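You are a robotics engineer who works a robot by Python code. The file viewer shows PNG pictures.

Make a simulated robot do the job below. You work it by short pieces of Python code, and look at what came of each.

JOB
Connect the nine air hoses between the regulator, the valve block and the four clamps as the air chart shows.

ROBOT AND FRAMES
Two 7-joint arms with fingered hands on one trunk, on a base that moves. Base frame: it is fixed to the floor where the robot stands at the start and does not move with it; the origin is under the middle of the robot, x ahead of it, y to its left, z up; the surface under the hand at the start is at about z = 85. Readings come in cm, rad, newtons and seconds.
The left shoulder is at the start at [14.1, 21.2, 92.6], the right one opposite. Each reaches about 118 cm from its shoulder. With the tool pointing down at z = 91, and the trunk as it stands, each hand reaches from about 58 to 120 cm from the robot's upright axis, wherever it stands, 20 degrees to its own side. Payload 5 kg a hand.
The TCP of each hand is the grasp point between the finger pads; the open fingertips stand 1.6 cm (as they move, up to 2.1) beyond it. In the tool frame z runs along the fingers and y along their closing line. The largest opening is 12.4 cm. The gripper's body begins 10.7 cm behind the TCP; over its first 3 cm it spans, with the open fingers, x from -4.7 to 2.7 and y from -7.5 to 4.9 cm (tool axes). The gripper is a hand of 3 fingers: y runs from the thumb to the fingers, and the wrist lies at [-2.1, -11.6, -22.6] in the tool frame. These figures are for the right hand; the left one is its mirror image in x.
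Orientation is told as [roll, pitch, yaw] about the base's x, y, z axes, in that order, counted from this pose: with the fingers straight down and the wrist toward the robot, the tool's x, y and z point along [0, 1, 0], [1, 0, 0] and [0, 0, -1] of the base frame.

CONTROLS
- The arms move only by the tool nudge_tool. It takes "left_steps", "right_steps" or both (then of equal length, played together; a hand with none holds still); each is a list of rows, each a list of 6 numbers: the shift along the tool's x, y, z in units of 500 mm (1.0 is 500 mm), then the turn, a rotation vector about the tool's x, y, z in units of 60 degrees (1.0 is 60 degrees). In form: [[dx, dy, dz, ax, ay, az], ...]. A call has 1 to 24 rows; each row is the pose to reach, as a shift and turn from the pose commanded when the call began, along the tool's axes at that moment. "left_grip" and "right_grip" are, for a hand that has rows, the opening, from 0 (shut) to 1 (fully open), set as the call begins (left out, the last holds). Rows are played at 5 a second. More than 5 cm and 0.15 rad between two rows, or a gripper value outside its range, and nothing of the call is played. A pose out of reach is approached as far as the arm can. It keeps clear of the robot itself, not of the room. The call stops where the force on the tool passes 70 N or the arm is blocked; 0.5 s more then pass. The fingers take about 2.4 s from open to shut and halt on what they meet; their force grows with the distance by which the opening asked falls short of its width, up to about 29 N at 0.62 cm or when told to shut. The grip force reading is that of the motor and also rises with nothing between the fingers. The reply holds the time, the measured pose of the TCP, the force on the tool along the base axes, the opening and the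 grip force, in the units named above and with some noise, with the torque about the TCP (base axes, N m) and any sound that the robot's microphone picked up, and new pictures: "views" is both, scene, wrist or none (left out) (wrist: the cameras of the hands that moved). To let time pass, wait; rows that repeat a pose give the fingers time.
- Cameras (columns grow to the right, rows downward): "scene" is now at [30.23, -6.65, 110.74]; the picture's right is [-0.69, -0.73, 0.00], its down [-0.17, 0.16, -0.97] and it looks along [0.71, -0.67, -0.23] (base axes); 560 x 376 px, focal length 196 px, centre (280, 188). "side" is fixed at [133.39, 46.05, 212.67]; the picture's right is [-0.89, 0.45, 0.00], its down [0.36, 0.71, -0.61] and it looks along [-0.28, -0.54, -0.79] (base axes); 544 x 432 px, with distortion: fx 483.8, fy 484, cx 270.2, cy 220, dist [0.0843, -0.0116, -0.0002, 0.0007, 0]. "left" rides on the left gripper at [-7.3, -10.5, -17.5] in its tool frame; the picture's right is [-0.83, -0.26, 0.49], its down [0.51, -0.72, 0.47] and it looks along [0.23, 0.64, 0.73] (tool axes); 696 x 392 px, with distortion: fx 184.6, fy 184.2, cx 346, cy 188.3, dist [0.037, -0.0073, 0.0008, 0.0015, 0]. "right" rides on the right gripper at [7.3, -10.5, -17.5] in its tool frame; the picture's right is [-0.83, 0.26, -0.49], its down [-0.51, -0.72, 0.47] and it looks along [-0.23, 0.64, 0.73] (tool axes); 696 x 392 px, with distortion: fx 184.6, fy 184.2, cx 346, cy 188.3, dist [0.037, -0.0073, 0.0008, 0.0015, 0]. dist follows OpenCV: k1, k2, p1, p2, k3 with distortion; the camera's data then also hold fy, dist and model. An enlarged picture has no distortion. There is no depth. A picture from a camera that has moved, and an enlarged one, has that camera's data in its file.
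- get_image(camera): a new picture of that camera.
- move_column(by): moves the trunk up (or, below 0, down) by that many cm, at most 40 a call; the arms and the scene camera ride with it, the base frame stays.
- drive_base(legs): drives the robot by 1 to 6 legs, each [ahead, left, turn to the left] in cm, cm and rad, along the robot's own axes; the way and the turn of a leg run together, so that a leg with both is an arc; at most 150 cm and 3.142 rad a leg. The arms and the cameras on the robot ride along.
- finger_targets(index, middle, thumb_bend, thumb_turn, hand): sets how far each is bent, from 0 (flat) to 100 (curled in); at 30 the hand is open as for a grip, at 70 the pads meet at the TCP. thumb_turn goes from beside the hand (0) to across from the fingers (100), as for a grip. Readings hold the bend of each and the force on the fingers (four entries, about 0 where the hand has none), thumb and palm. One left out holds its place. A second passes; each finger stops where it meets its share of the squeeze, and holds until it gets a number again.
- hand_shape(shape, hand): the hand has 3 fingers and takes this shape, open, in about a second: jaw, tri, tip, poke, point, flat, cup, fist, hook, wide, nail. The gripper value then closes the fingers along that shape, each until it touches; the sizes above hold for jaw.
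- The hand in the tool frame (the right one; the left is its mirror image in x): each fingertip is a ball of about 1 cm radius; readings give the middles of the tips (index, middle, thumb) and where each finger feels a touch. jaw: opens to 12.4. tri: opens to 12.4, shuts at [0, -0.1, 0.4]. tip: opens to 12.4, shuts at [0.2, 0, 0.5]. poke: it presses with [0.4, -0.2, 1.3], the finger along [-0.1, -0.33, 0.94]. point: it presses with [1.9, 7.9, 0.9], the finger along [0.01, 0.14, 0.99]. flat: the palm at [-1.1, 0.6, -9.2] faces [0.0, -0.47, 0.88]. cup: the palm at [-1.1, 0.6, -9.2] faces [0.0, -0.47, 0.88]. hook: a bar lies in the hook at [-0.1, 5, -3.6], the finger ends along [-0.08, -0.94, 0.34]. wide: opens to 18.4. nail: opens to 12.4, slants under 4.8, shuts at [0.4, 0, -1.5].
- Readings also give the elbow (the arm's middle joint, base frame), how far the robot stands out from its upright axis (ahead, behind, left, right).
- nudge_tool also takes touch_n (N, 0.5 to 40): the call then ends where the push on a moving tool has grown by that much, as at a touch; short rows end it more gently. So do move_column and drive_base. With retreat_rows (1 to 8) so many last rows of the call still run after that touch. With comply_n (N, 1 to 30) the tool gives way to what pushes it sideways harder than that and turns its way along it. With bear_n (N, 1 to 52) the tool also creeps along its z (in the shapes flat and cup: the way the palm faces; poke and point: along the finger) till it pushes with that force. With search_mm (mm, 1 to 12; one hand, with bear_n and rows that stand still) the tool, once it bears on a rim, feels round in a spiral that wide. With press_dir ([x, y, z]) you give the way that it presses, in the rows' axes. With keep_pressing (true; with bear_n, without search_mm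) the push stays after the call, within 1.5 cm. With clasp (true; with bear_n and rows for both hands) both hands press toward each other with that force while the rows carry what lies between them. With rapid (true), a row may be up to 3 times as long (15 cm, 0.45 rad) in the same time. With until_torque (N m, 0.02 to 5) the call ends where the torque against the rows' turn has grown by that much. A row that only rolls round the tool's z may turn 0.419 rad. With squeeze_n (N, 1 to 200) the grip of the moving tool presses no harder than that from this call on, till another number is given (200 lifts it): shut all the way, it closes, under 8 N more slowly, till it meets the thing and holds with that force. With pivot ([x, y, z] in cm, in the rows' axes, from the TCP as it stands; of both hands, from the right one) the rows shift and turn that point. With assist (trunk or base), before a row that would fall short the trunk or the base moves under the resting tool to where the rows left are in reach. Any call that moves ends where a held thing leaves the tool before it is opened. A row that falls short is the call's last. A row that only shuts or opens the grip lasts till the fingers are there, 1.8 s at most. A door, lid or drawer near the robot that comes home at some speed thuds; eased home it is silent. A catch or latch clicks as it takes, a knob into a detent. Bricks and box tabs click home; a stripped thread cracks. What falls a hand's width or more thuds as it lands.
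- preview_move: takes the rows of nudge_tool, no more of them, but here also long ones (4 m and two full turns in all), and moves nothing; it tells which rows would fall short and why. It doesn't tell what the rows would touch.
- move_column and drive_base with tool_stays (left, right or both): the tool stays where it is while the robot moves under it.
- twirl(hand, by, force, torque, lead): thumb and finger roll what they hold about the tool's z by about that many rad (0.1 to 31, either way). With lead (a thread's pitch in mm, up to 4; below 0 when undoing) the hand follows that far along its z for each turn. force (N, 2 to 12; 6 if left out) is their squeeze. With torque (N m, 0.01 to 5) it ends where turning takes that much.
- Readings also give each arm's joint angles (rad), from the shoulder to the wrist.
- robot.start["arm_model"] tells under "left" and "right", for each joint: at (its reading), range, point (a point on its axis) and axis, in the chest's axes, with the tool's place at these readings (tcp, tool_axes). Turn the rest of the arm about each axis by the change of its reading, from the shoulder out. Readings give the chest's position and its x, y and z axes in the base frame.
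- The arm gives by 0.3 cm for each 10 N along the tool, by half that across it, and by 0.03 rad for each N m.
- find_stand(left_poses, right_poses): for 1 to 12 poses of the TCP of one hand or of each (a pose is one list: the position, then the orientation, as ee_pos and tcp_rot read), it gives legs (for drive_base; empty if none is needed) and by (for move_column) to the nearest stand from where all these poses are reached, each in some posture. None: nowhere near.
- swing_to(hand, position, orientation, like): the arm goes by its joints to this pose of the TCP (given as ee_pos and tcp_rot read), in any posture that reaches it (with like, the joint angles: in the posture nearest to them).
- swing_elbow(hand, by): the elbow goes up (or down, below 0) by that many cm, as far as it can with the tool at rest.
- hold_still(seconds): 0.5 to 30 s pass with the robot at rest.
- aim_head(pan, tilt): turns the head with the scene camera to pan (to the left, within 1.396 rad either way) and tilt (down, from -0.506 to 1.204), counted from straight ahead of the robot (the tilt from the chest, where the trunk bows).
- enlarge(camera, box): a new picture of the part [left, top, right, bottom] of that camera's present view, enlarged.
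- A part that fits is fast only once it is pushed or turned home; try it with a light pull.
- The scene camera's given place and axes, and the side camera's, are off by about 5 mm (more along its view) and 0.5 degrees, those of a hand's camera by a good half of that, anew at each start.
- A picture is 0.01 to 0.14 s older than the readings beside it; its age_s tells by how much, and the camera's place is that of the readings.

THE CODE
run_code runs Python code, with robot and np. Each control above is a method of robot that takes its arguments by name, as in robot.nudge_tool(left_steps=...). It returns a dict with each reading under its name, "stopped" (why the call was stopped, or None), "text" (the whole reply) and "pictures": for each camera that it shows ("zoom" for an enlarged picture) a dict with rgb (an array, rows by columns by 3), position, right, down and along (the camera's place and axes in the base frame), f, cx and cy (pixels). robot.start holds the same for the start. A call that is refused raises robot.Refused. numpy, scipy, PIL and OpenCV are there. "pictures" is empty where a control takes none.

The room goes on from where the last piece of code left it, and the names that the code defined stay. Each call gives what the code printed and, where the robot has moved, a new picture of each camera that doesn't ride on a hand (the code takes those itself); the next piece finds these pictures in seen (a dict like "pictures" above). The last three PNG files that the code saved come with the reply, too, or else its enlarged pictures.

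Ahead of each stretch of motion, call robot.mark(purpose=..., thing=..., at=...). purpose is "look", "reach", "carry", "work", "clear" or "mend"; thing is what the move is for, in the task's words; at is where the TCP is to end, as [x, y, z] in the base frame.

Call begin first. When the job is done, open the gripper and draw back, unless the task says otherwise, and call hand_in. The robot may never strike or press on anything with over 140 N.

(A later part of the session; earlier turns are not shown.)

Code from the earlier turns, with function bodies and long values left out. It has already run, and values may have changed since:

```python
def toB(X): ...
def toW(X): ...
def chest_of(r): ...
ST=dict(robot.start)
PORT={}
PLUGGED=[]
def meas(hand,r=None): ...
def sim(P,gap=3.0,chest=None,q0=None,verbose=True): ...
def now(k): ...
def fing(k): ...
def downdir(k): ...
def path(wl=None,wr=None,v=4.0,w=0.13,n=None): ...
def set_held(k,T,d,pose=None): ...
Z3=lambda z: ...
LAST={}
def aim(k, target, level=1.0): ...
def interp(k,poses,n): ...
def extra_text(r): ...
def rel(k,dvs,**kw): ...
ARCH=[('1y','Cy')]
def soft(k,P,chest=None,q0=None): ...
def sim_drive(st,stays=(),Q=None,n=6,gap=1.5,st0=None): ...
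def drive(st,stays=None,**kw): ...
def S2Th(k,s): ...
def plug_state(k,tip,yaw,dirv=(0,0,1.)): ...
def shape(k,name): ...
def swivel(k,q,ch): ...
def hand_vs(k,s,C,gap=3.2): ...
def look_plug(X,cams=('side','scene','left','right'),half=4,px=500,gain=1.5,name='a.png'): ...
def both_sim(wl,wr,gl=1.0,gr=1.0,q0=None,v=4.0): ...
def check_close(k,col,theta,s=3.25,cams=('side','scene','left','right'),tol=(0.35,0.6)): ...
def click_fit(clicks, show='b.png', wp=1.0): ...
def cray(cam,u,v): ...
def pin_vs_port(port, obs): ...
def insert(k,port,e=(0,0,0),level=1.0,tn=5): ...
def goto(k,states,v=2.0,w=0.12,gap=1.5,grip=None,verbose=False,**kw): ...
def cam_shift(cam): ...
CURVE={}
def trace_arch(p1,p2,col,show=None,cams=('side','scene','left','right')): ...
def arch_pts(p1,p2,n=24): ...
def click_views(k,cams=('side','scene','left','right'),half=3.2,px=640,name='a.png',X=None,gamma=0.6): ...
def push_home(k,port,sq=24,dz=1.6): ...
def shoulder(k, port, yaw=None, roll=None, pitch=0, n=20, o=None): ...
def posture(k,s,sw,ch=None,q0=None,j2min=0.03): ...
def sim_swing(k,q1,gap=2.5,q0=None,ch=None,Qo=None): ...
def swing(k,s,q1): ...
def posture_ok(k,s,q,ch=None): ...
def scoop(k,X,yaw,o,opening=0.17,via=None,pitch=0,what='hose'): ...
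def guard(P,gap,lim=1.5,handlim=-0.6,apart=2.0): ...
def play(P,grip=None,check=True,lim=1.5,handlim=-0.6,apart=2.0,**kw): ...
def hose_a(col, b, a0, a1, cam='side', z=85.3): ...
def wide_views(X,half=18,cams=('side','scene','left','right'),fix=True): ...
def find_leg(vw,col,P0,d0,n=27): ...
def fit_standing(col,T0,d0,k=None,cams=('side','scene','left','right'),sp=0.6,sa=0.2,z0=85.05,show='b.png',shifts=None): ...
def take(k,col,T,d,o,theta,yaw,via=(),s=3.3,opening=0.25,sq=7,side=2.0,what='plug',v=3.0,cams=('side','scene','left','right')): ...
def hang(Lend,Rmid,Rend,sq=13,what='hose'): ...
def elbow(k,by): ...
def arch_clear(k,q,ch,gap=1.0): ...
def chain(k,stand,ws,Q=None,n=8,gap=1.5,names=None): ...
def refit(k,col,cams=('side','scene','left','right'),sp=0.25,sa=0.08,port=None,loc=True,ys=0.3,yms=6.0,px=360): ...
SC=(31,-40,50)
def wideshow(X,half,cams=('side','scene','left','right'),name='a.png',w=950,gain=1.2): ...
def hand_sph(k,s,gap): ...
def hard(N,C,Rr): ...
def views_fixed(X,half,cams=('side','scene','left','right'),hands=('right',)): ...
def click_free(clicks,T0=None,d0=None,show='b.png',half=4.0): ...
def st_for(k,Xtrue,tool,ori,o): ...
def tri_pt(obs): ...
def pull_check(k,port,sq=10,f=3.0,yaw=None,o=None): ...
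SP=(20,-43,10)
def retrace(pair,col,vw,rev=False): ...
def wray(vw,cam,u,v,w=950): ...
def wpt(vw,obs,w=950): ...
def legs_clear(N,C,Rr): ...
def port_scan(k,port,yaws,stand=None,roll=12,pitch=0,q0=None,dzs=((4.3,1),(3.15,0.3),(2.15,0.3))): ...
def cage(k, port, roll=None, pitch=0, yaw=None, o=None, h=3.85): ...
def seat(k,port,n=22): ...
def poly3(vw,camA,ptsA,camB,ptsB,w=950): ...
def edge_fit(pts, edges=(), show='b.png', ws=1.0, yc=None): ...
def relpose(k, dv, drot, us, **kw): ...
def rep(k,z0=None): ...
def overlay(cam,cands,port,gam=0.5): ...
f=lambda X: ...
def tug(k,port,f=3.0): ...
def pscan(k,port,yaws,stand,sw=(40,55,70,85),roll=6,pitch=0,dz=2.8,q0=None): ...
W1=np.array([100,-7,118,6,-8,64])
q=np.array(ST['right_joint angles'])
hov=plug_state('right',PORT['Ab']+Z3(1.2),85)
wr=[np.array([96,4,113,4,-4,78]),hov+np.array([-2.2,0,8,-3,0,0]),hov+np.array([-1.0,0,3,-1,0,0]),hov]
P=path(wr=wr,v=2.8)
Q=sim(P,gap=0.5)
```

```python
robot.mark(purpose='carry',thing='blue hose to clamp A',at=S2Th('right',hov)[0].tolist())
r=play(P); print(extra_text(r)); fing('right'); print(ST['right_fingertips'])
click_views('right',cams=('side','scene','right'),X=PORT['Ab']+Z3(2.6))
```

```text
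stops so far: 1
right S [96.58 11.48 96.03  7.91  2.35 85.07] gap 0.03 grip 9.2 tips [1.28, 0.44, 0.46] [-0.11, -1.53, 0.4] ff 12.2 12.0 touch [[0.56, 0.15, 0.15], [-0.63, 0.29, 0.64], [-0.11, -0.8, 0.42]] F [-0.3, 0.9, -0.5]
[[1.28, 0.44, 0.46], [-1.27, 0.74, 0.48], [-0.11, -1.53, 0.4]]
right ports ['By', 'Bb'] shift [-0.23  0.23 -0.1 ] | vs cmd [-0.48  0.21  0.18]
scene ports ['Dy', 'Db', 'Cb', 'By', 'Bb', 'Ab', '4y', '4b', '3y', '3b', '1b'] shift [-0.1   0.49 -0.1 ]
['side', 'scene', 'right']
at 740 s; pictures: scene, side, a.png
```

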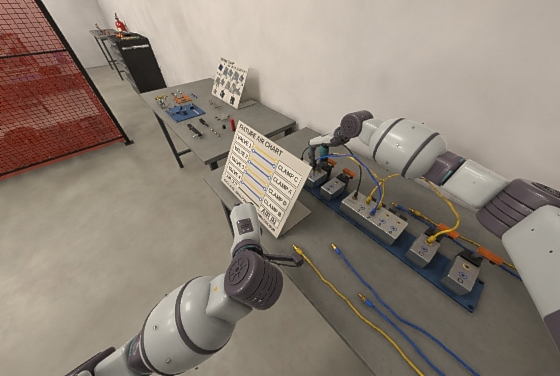

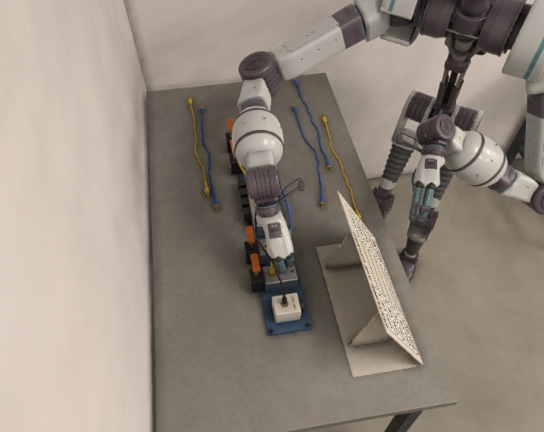

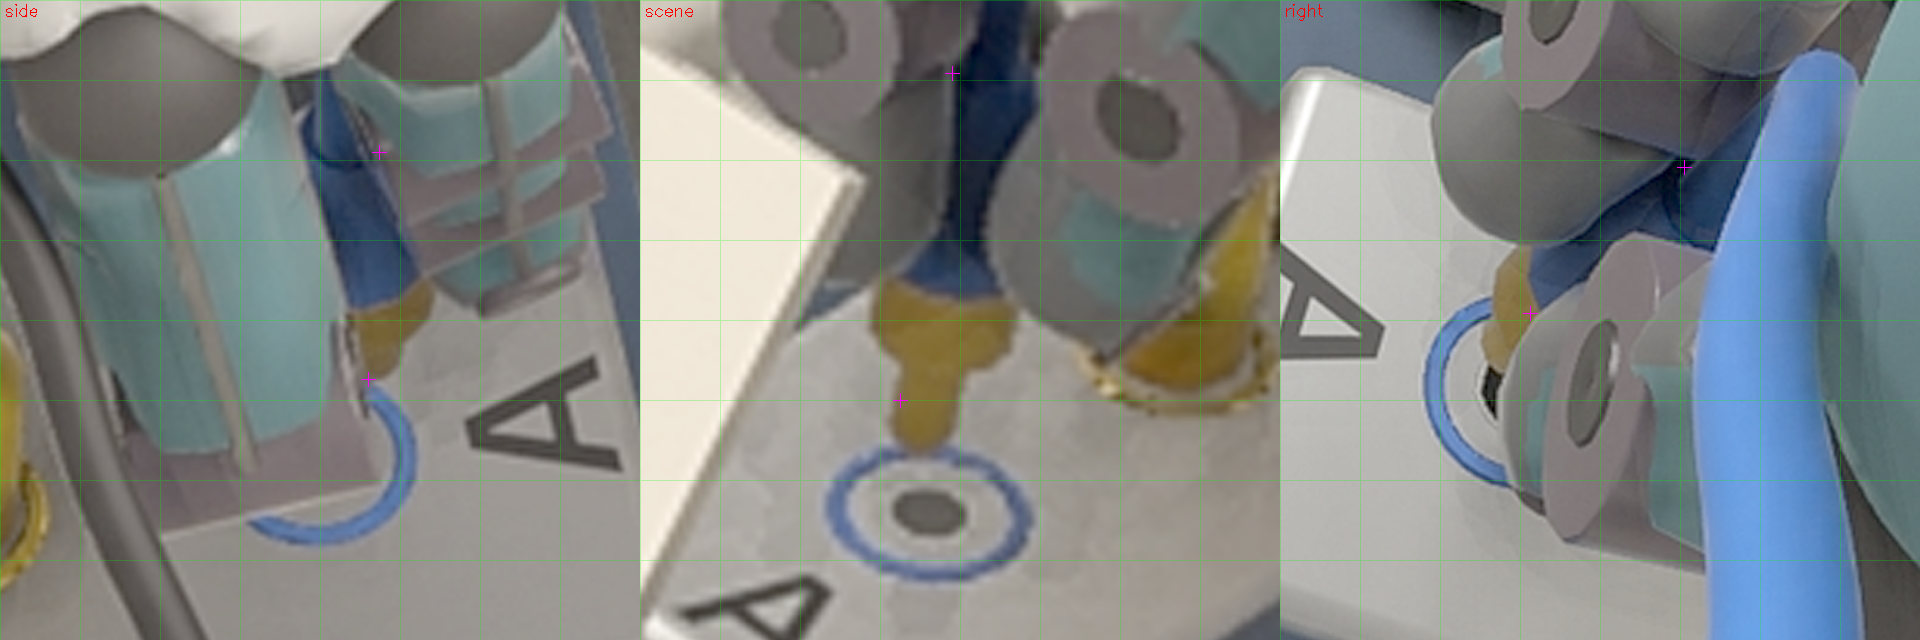

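```python
B=pin_vs_port('Ab',[('side',(369,346),(317,465)),('scene',(283,420),(290,514))])
T,d=edge_fit([('side',0.33,369,346),('scene',0.33,283,420),('side',4.5,343,132),('right',4.5,432,205)],[('side',0.72,433,290,2.05),('scene',0.72,232,325,None),('scene',0.72,378,330,None),('scene',0.74,392,100,None),('right',0.72,205,320,None),('right',0.74,255,250,2.05)],ws=0.3)
print(T+0.33*d-PORT['Ab'])
```

```text
side port off [3. 8.]
   scene port off [ 2. -0.]
ball - port [-0.57 -0.2   1.75] miss [0.05, 0.05]
right tip [96.41 11.25 92.46] dir [0.04 0.06 1.  ] elev 85.8 az 55.4 | in hand: theta 84.2 yawmis 1.3 pinch at 3.60 offset [-0.38 -0.17 -0.04] | sd [0.04 0.04 0.04] chi 71.1
[-0.39 -0.21  1.66]
at 740 s; pictures: b.png
```

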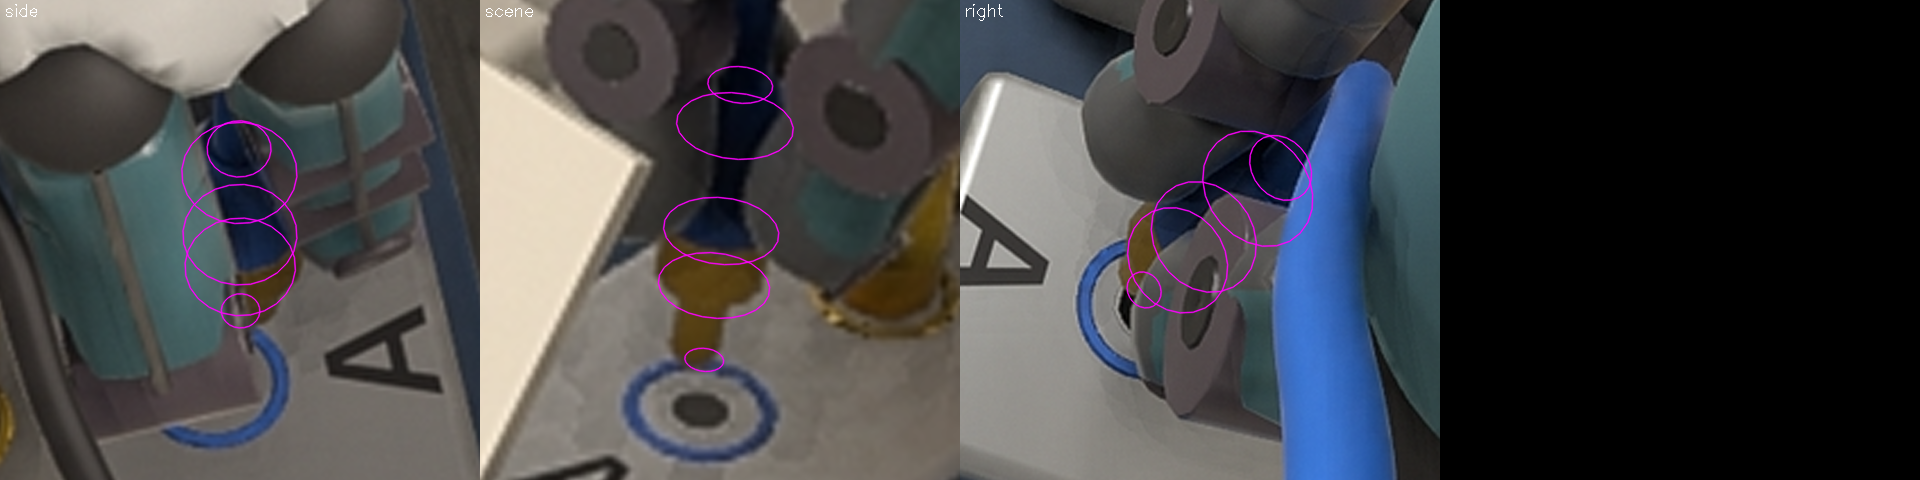

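```python
T,d=edge_fit([('side',0.33,366,338),('scene',0.33,281,420),('side',4.5,340,124)],[('side',0.72,430,282,None),('scene',0.72,230,325,None),('scene',0.72,376,330,None),('scene',0.74,390,100,None)],ws=0.15)
print(T+0.33*d-PORT['Ab'])
```

```text
right tip [96.24 11.27 92.63] dir [0.08 0.06 1.  ] elev 84.3 az 40.1 | in hand: theta 86.1 yawmis 1.6 pinch at 3.42 offset [-0.32 -0.16 -0.03] | sd [0.05 0.05 0.06] chi 29.1
[-0.55 -0.19  1.83]
at 740 s; pictures: b.png
```

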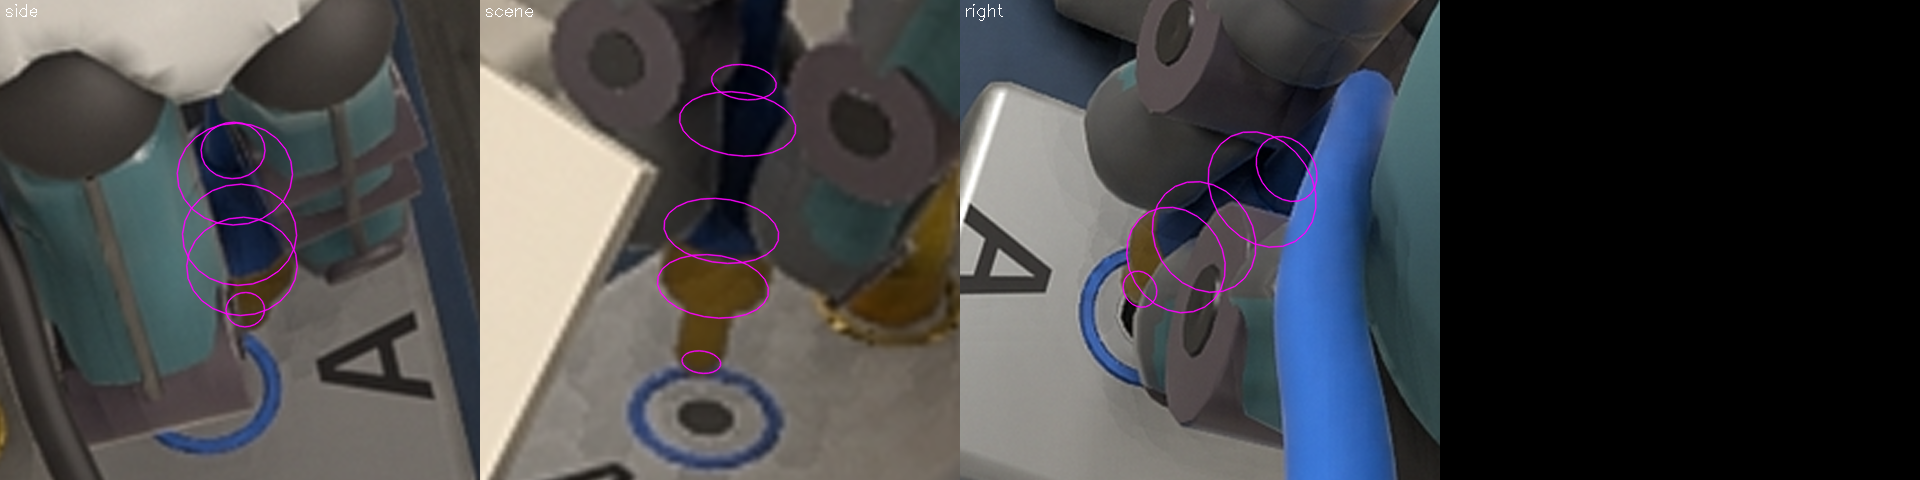

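```python
def near_hole(k,port,h=0.3,level=0.9,e=(0,0,0)):
    a0=aim(k,PORT[port]+np.array(e,float)+Z3(h+0.25),level); a1=aim(k,PORT[port]+np.array(e,float)+Z3(h),level)
    robot.mark(purpose='work',thing='plug into port '+port,at=(a1[0]-Z3(h+1.25)).tolist())
    r=play({k:interp(k,[a0,a1],[3,1])}); fing(k); T,d,pose=LAST[k]
    p1=meas(k); set_held(k,T,d,pose)
T,d,pose=LAST['right']; T=PORT['Ab']+np.array([-0.56,-0.2,1.79])-0.33*d; LAST['right']=(T,d,pose); set_held('right',T,d,pose)
near_hole('right','Ab')
click_views('right',cams=('side','scene','right'),X=PORT['Ab']+Z3(1.2),half=2.2)
```

```text
right S [96.98 11.51 94.93  4.41 -1.32 85.07] gap 0.03 grip 8.9 tips [1.28, 0.44, 0.46] [-0.11, -1.53, 0.4] ff 12.2 12.0 touch [[0.52, 0.21, 0.19], [-0.74, 0.34, 0.68], [-0.07, -0.76, 0.47]] F [-0.4, 0.0, 0.2]
right ports ['By', 'Bb'] shift [-0.31  0.21 -0.13] | vs cmd [-0.4   0.22  0.14]
scene ports ['Dy', 'Db', 'Cb', 'By', 'Bb', '4y', '4b', '3y', '3b', '1b'] shift [-0.1  0.5 -0.1]
['side', 'scene', 'right']
at 742 s; pictures: scene, side, a.png
```

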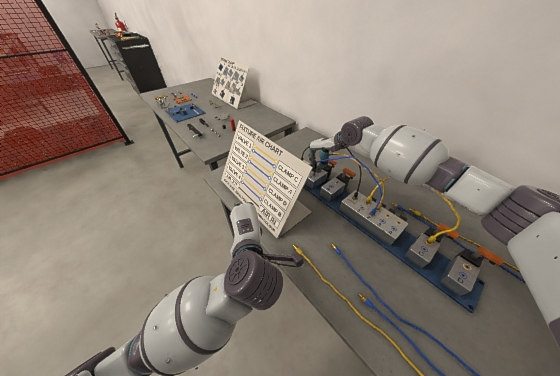

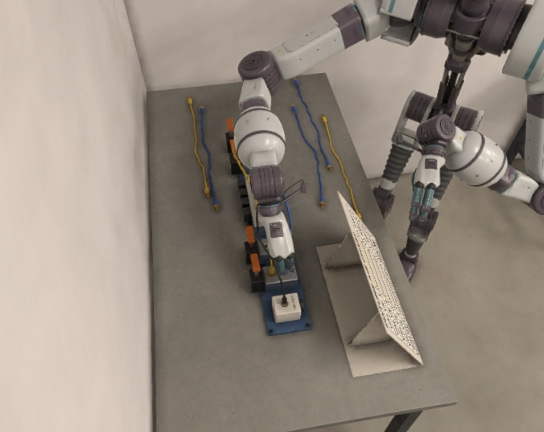

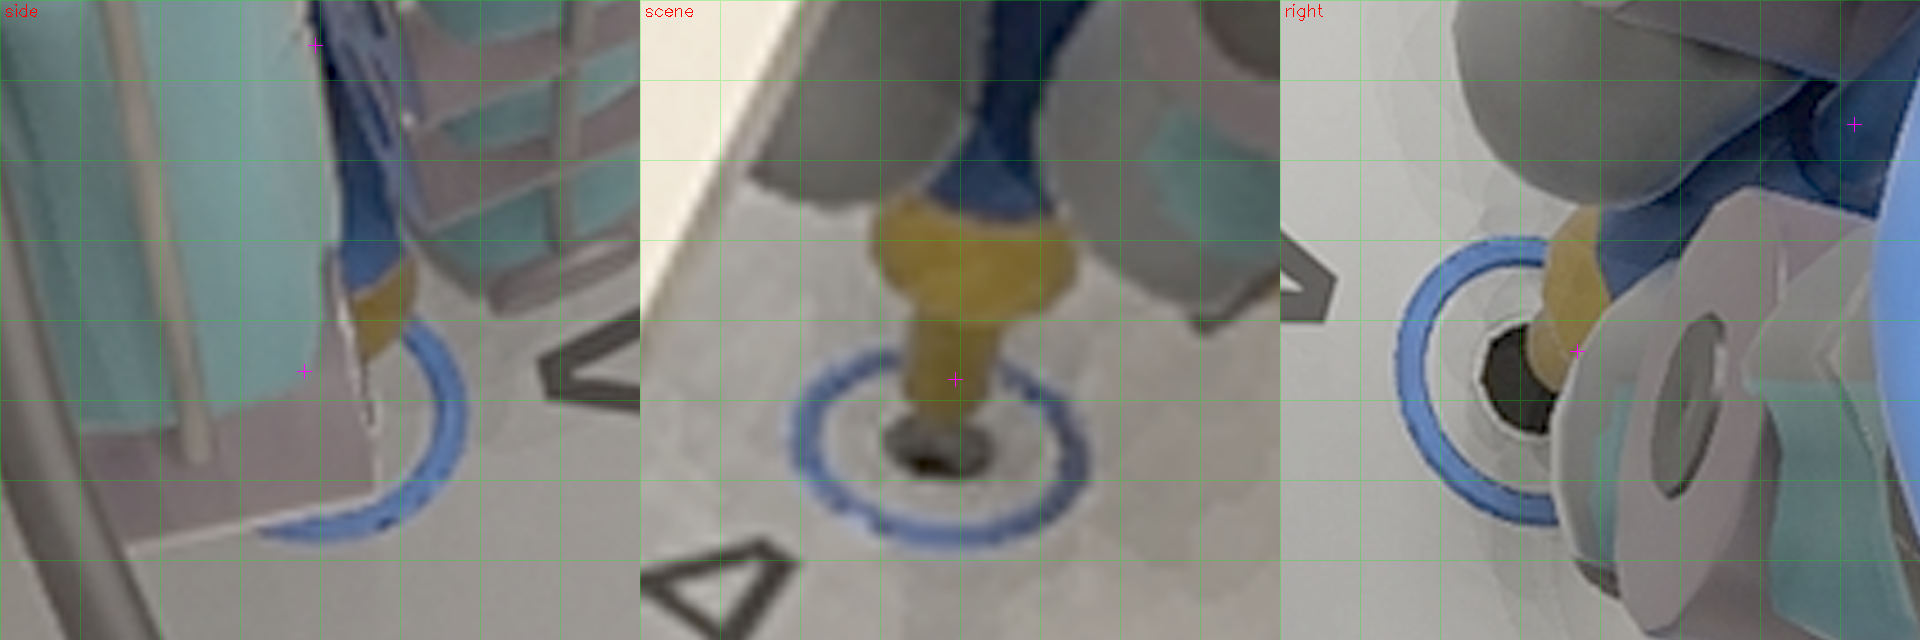

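```python
B=pin_vs_port('Ab',[('right',(292,348),(257,380)),('scene',(309,385),(299,448))])
e=B-PORT['Ab']; z0=now('right')[2]; h=e[2]-0.33; dv=np.r_[-e[:2],0]
if np.linalg.norm(dv)<0.35:
    r=rel('right',[dv,dv+Z3(-0.1)]+[dv+Z3(-x) for x in (h,h+0.25,h+0.5,h+0.75,h+1.0)],touch_n=5); rep('right',z0); print('depth',z0-now('right')[2]-h)
    click_views('right',cams=('side','scene','right'),X=PORT['Ab']+Z3(1.2),half=2.2)
```

```text
right port off [4. 4.]
   scene port off [ 0. -2.]
ball - port [0.02 0.04 0.56] miss [0.02, 0.02]
  > stops so far: 1 | stopped in row 7 (right hand): the force on the tool changed by as much as was asked; the commanded pose now lies on the row's line, as far along as the tool got
right S [96.85 11.41 94.19  4.41 -1.26 85.01] gap 0.03 grip 9.5 tips [1.31, 0.31, 0.5] [-0.36, -1.62, 0.42] ff 12.9 11.8 touch [[0.6, 0.18, 0.26], [-0.65, 0.28, 0.96], [-0.15, -0.79, 0.47]] F [-0.7, -0.4, -2.5]
   sank 0.74 F [-0.55 -0.59 -2.5 ] M [-0.04 -0.    0.  ] [12.9, 12.4, 0.1, 0.1, 11.8, 0.1] [[1.31, 0.31, 0.5], [-1.27, 0.74, 0.48], [-0.36, -1.62, 0.42]]
depth 0.5148271555324033
right ports ['By', 'Bb'] shift [-0.07  0.2  -0.04] | vs cmd [-0.23  0.2  -0.23]
scene ports ['Dy', 'Db', 'Cb', 'By', 'Bb', '4y', '4b', '3y', '3b', '1b'] shift [-0.1   0.5  -0.11]
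['side', 'scene', 'right']
at 744 s; pictures: scene, side, a.png
```

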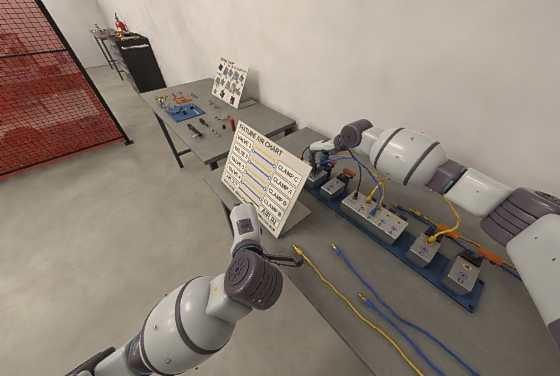

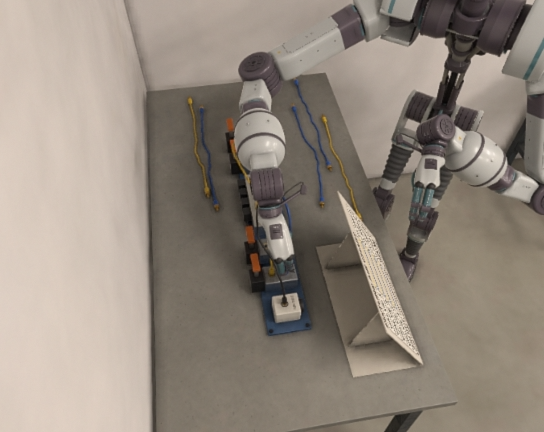

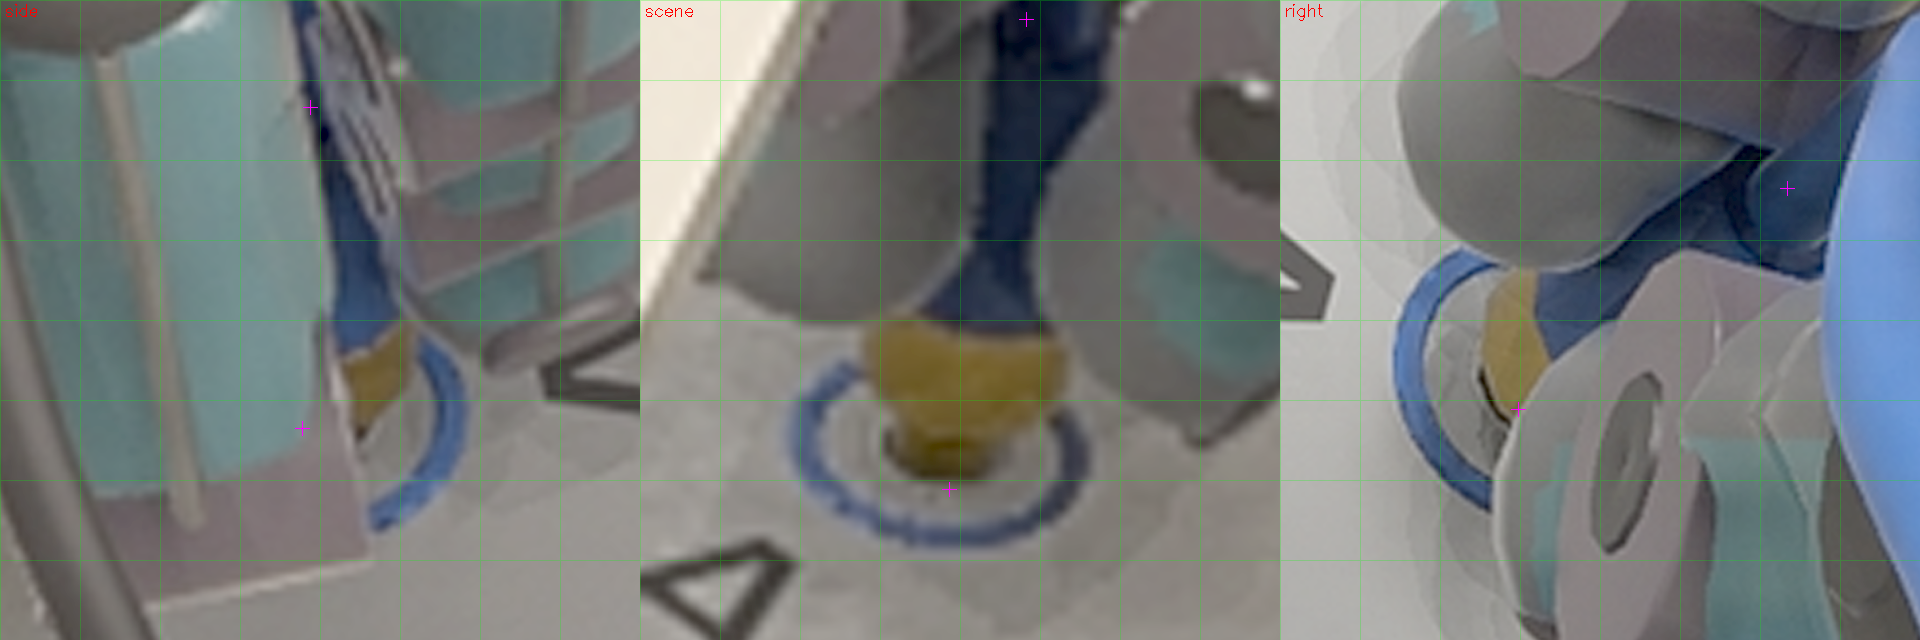

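```python
robot.mark(purpose='work',thing='press the plug home in port Ab',at=toW(PORT['Ab']+Z3(2.4)).tolist())
z0=now('right')[2]
r=relpose('right',[0,0,0],[0,0,0],(1,1,1,1,1,1),bear_n=21,press_dir=downdir('right'),right_grip=0.0,squeeze_n=12); rep('right',z0)
click_views('right',cams=('side','scene','right'),X=PORT['Ab']+Z3(1.2),half=2.2)
```

```text
> heard: snap | stops so far: 1
right S [96.96 11.49 93.33  4.24 -1.55 85.01] gap 0.03 grip 12.0 tips [1.33, 0.18, 0.5] [-0.36, -1.62, 0.42] ff 15.8 15.9 touch [[0.62, 0.07, 0.14], [-0.76, 0.32, 1.0], [-0.08, -0.85, 0.44]] F [0.68, 0.44, 12.49]
   sank 0.86 F [ 0.52  0.62 12.49] M [-0.05 -0.01 -0.02] [15.8, 21.2, 0.0, 0.0, 15.9, 0.0] [[1.33, 0.18, 0.5], [-1.19, 0.73, 0.48], [-0.36, -1.62, 0.42]]
right ports ['By', 'Bb'] shift [-0.06  0.22 -0.03] | vs cmd [-0.31  0.2  -0.1 ]
scene ports ['Dy', 'Db', 'Cb', 'By', 'Bb', '4y', '4b', '3y', '3b', '1b'] shift [-0.11  0.5  -0.1 ]
['side', 'scene', 'right']
at 745 s; pictures: scene, side, a.png
```

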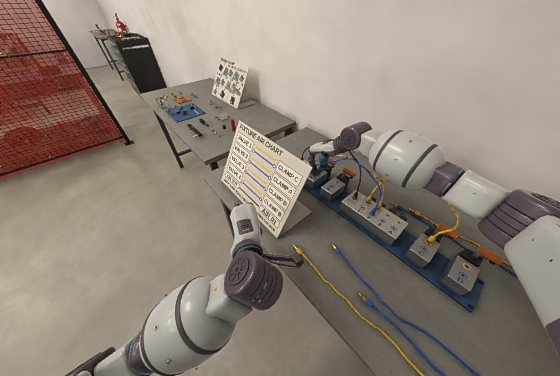

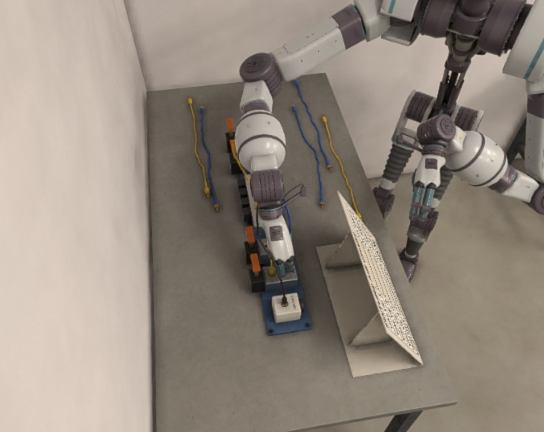

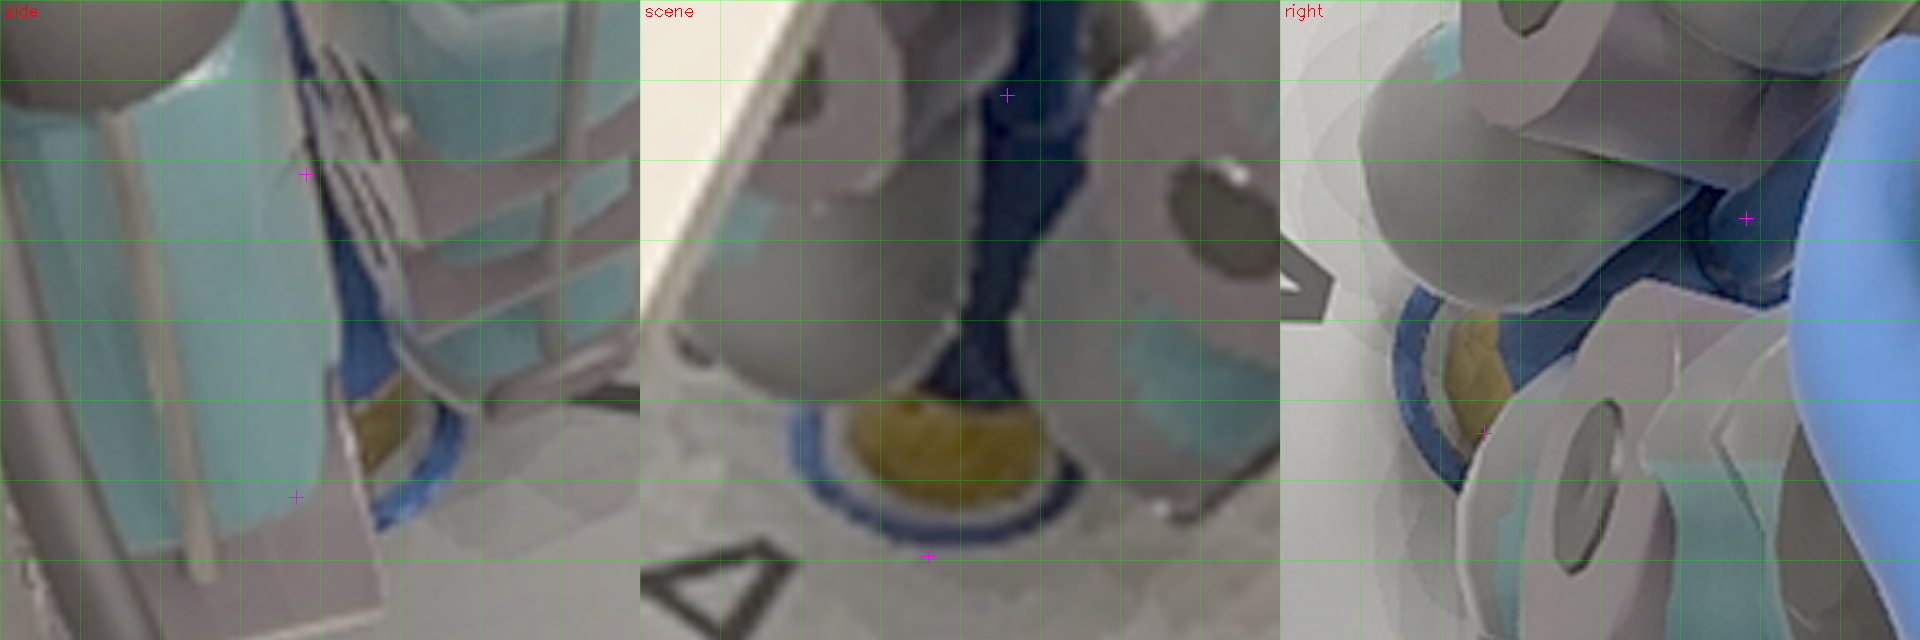

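```python
def tug(k,port,f=3.0,c=0.055):
    robot.mark(purpose='work',thing='light pull on the plug in port '+port,at=toW(PORT[port]+Z3(2.6)).tolist())
    F=ST[k+'_wrist_force'][2]; z0=now(k)[2]
    r=rel(k,[Z3(0.6*c*F),Z3(c*F),Z3(c*F),Z3(c*F)]); rep(k,z0)
    for i in range(3):
        F=ST.get(k+'_mean force',ST[k+'_wrist_force'])[2]
        if F<-2.0: break
        dz=float(np.clip((F+f)*0.045,0.1,0.35)); r=rel(k,[Z3(dz)]*3); rep(k,z0)
    F=ST[k+'_mean force'][2]; rise=now(k)[2]-z0; print('pull %.1f N, hand rose %.2f'%(-F,rise)); return F<-2.0 and rise<0.5
print(ST['right_wrist_force']); ok=tug('right','Ab'); print(ok)
click_views('right',cams=('side','scene','right'),X=PORT['Ab']+Z3(1.2),half=2.2)
vw=wideshow([97,0,104],19,cams=('side','scene','right'),name='b.png')
```

```text
[-0.4, 1.5, 14.4]
  > stops so far: 1
right S [96.9  11.57 93.37  4.3  -1.2  85.01] gap 0.03 grip 11.5 tips [1.33, 0.18, 0.5] [-0.19, -1.65, 0.41] ff 16.3 14.5 touch [[0.62, 0.08, 0.21], [-0.65, 0.33, 0.97], [-0.07, -0.84, 0.42]] F [-1.54, 2.06, -0.24]
   sank -0.04 F [-2.08  1.52 -0.24] M [-0.02 -0.02 -0.01] [16.3, 19.3, 0.0, 0.0, 14.5, 0.0] [[1.33, 0.18, 0.5], [-1.19, 0.73, 0.48], [-0.19, -1.65, 0.41]]
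  > stops so far: 1
right S [96.9  11.58 93.38  4.24 -1.2  85.01] gap 0.03 grip 12.4 tips [1.33, 0.18, 0.5] [-0.19, -1.65, 0.41] ff 15.8 14.5 touch [[0.69, 0.03, 0.2], [-0.75, 0.3, 0.98], [-0.12, -0.83, 0.37]] F [-1.88, 1.28, -3.58]
   sank -0.05 F [-2.17  0.67 -3.58] M [-0.06 -0.01  0.  ] [15.8, 19.2, 0.0, 0.0, 14.5, 0.0] [[1.33, 0.18, 0.5], [-1.19, 0.73, 0.48], [-0.19, -1.65, 0.41]]
pull 3.6 N, hand rose 0.05
True
right ports ['By', 'Bb'] shift [-0.26  0.32 -0.13] | vs cmd [-0.25  0.09 -0.05]
scene ports ['Dy', 'Db', 'Cb', 'By', 'Bb', '4y', '4b', '3y', '3b', '1b'] shift [-0.1   0.5  -0.11]
['side', 'scene', 'right']
['side', 'scene']
at 747 s; pictures: scene, side, a.png, b.png
```

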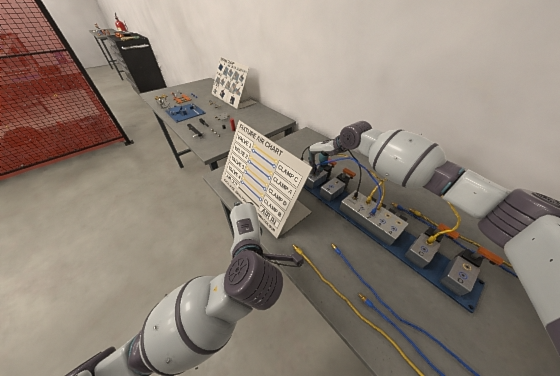

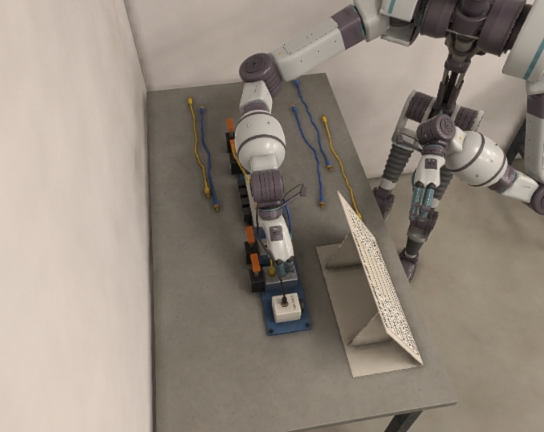

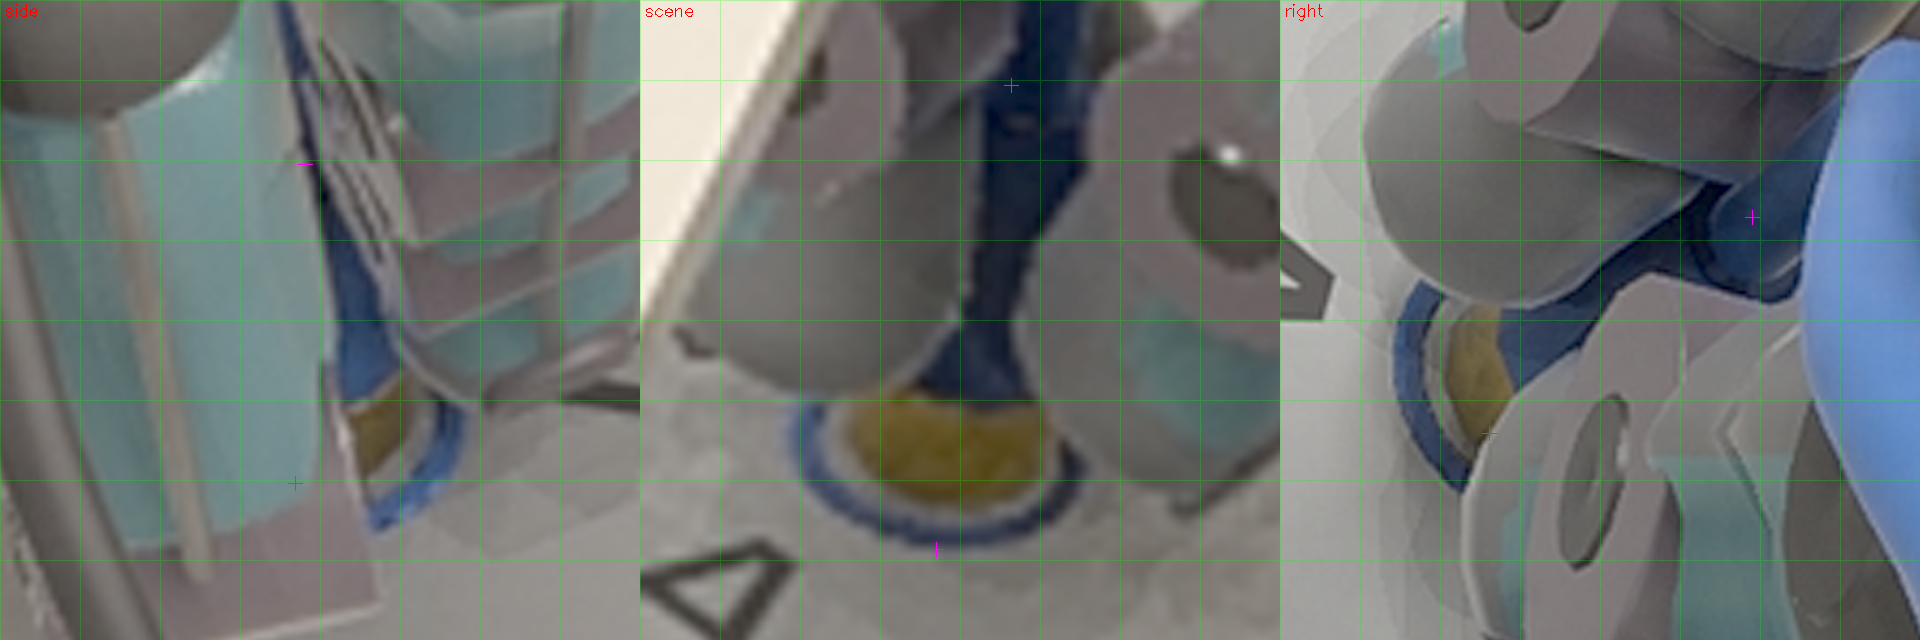

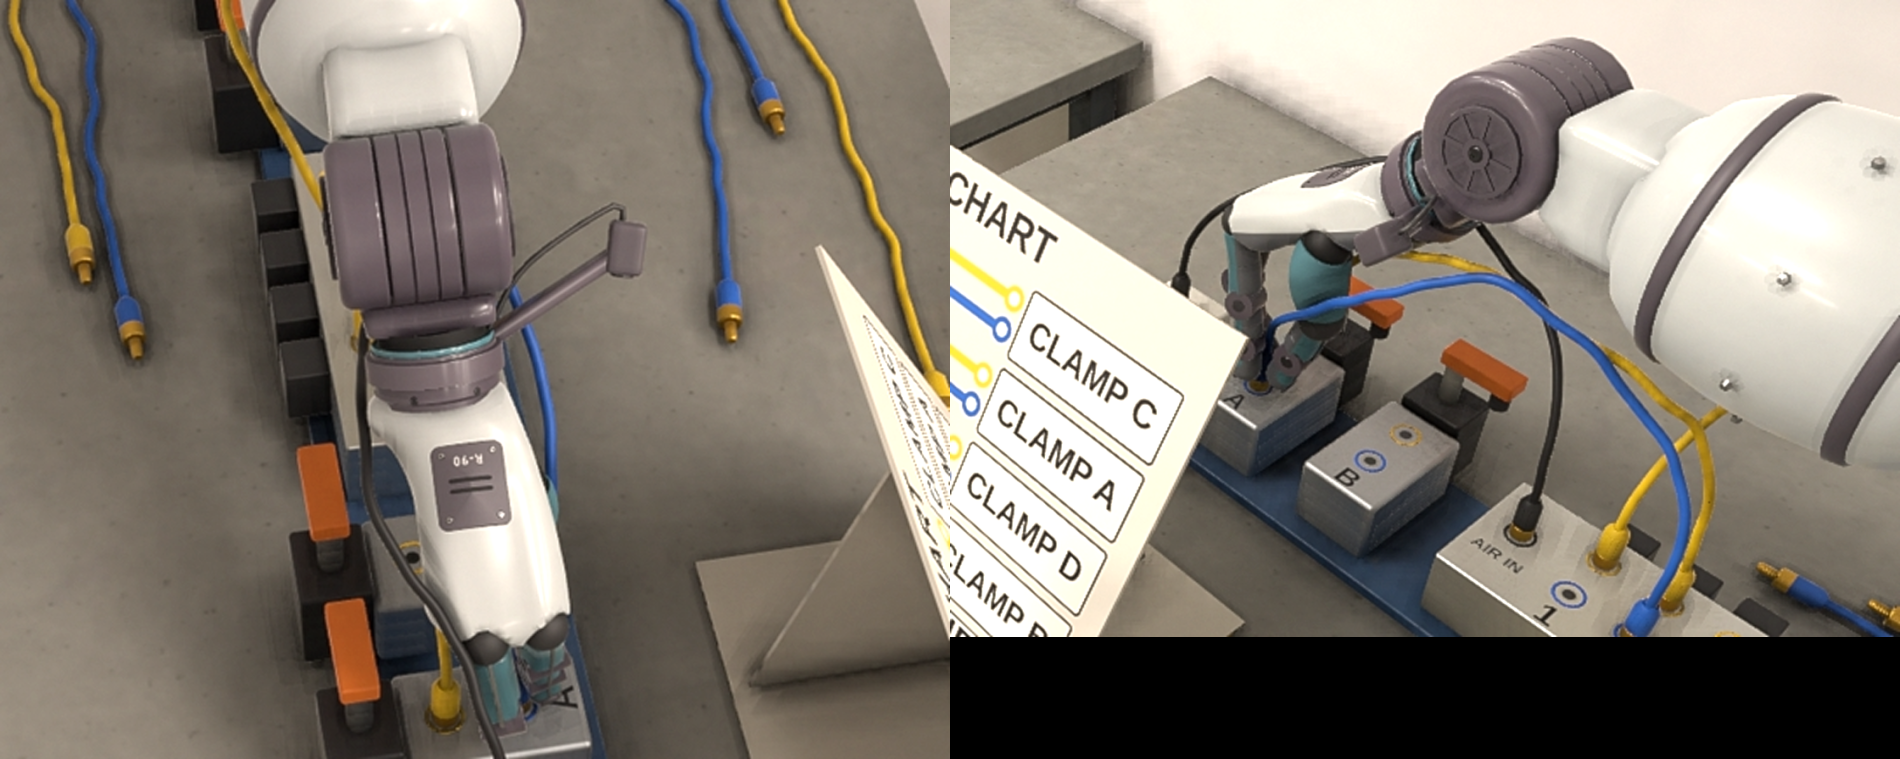

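```python
PLUGGED.append('Ab')
Hk=poly3(vw,'side',[(366,400),(368,500),(420,580),(470,660),(498,750)],'scene',[(232,280),(240,240),(262,212),(330,175),(400,160),(435,158),(530,230),(590,290),(607,340),(580,490)])
print(np.round(Hk,1)); print(np.round(CURVE[('IN','OUT')][::4],1))
s=now('right')
for ds in ([0,0,0],[-0.3,-0.3,3],[-1,-2,8],[-1.5,-4,13],[-1,-7,18]):
    print(ds,hand_vs('right',s+np.r_[ds,0,0,0],CURVE[('IN','OUT')],2.0))
```

```text
[[101.5  -7.9  93.4   0. ]
 [103.9   9.1 107.8   0.1]
 [102.1  12.9 106.2   0. ]
 [100.3  16.2 103.8   0.1]
 [ 99.5  19.3 100.5   0. ]]
[[ 98.7  -9.   95. ]
 [ 99.3  -8.2  98.9]
 [100.6  -6.7 102.3]
 [102.1  -3.8 104.6]
 [102.7  -0.2 106.3]
 [103.4   3.6 107.4]
 [103.9   7.5 107.9]
 [103.   11.1 106.8]
 [100.8  14.  105.1]
 [100.4  17.2 102.8]
 [ 99.5  19.8  99.9]
 [ 99.1  21.4  96.3]]
[0, 0, 0] (-0.6, 'palm1')
[-0.3, -0.3, 3] (-0.4, 'mMCP')
[-1, -2, 8] (1.3, 'mPIP')
[-1.5, -4, 13] (4.6, 'mDIP')
[-1, -7, 18] (6.1, 'mtip')
at 747 s; pictures: none, as the robot has not moved
```

```python
s=now('right')
wr=[s+np.array([-0.4,-0.3,3,-1,0,0]),s+np.array([-1,-1.8,8.5,-2,-1,0]),s+np.array([-1.2,-4,15,-2,-2,-2]),np.array([98,0,116,2,-5,74]),np.array([103,-14,119,0,-8,55])]
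P=path(wr=wr,v=3.2); Q=sim(P,gap=2.0); soft('right',P); Q2=sim_drive(SP,stays=('right',),Q=Q)
robot.mark(purpose='clear',thing='blue plug in clamp A',at=S2Th('right',wr[-1])[0].tolist())
r=rel('right',[np.array([0,0.1,-0.1]),np.array([0,0.1,-0.05])],right_grip=0.17); fing('right')
P=path(wr=wr,v=3.2); r=play(P); print(extra_text(r)); fing('right')
ARCH.append(('2b','Ab')) if isinstance(ARCH,list) else None
vwa=wide_views(np.array([100,0,103.]),30,('side','scene','right'))
for pair,col in ((('2b','Ab'),'b'),(('2y','Ay'),'y')): retrace(pair,col,vwa)
vw=wideshow([97,0,102],22,cams=('side','scene','right'))
```

```text
sim right N 15 | near 0.4 ttip plugAb 0 | chart 6.9 cam 0 | ikerr 0.00 lim 0.44 q [ 1.48  1.33 -1.02  2.08  1.12 -1.15  0.68] elbow [ 93.23 -70.66 130.71]
 arms apart 28.5 wr1 ua2 0
  arches right -1.2 palm3 2y-Ay 0
 drive left near 8.0 tip CHART | chart 8.0 tip | lim 0.03 e 0.0 q [ 0.46  0.47 -0.9   2.48 -0.72 -1.77  1.02] el [27 -1 91] S [ 68.4 -24.2 100.   -0.2 -31.8  29.9]
 drive right near 17.2 el1 wallR | chart 25.6 tip | lim 0.54 e 0.0 q [ 1.67  0.27 -1.16  1.31  1.17 -1.1   0.19] el [ 75 -65 128] S [103. -14. 119.  -0.  -8.  55.]
 apart 22.2
  > stops so far: 1
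right S [96.93 11.61 93.42  4.41 -1.32 85.01] gap 2.38 grip 0.0 tips [1.19, 2.13, 0.52] [-0.01, -2.31, 0.28] ff 0.1 0.0 touch None F [0.5, -0.4, 0.1]
stops so far: 1
right S [103.12 -14.03 119.05  -0.11  -7.85  55.28] gap 2.08 grip 0.1 tips [1.26, 2.01, 0.51] [0.03, -2.2, 0.41] ff 0.0 0.0 touch None F [0.8, -0.6, 1.4]
('2b', 'Ab') apex [ 98.8  -4.6 109.8] a range [96.6 98.9]
('2y', 'Ay') apex [ 99.5  -5.9 109.4] a range [ 99.1 101. ]
['side', 'scene', 'right']
at 751 s; pictures: scene, side, a.png
```

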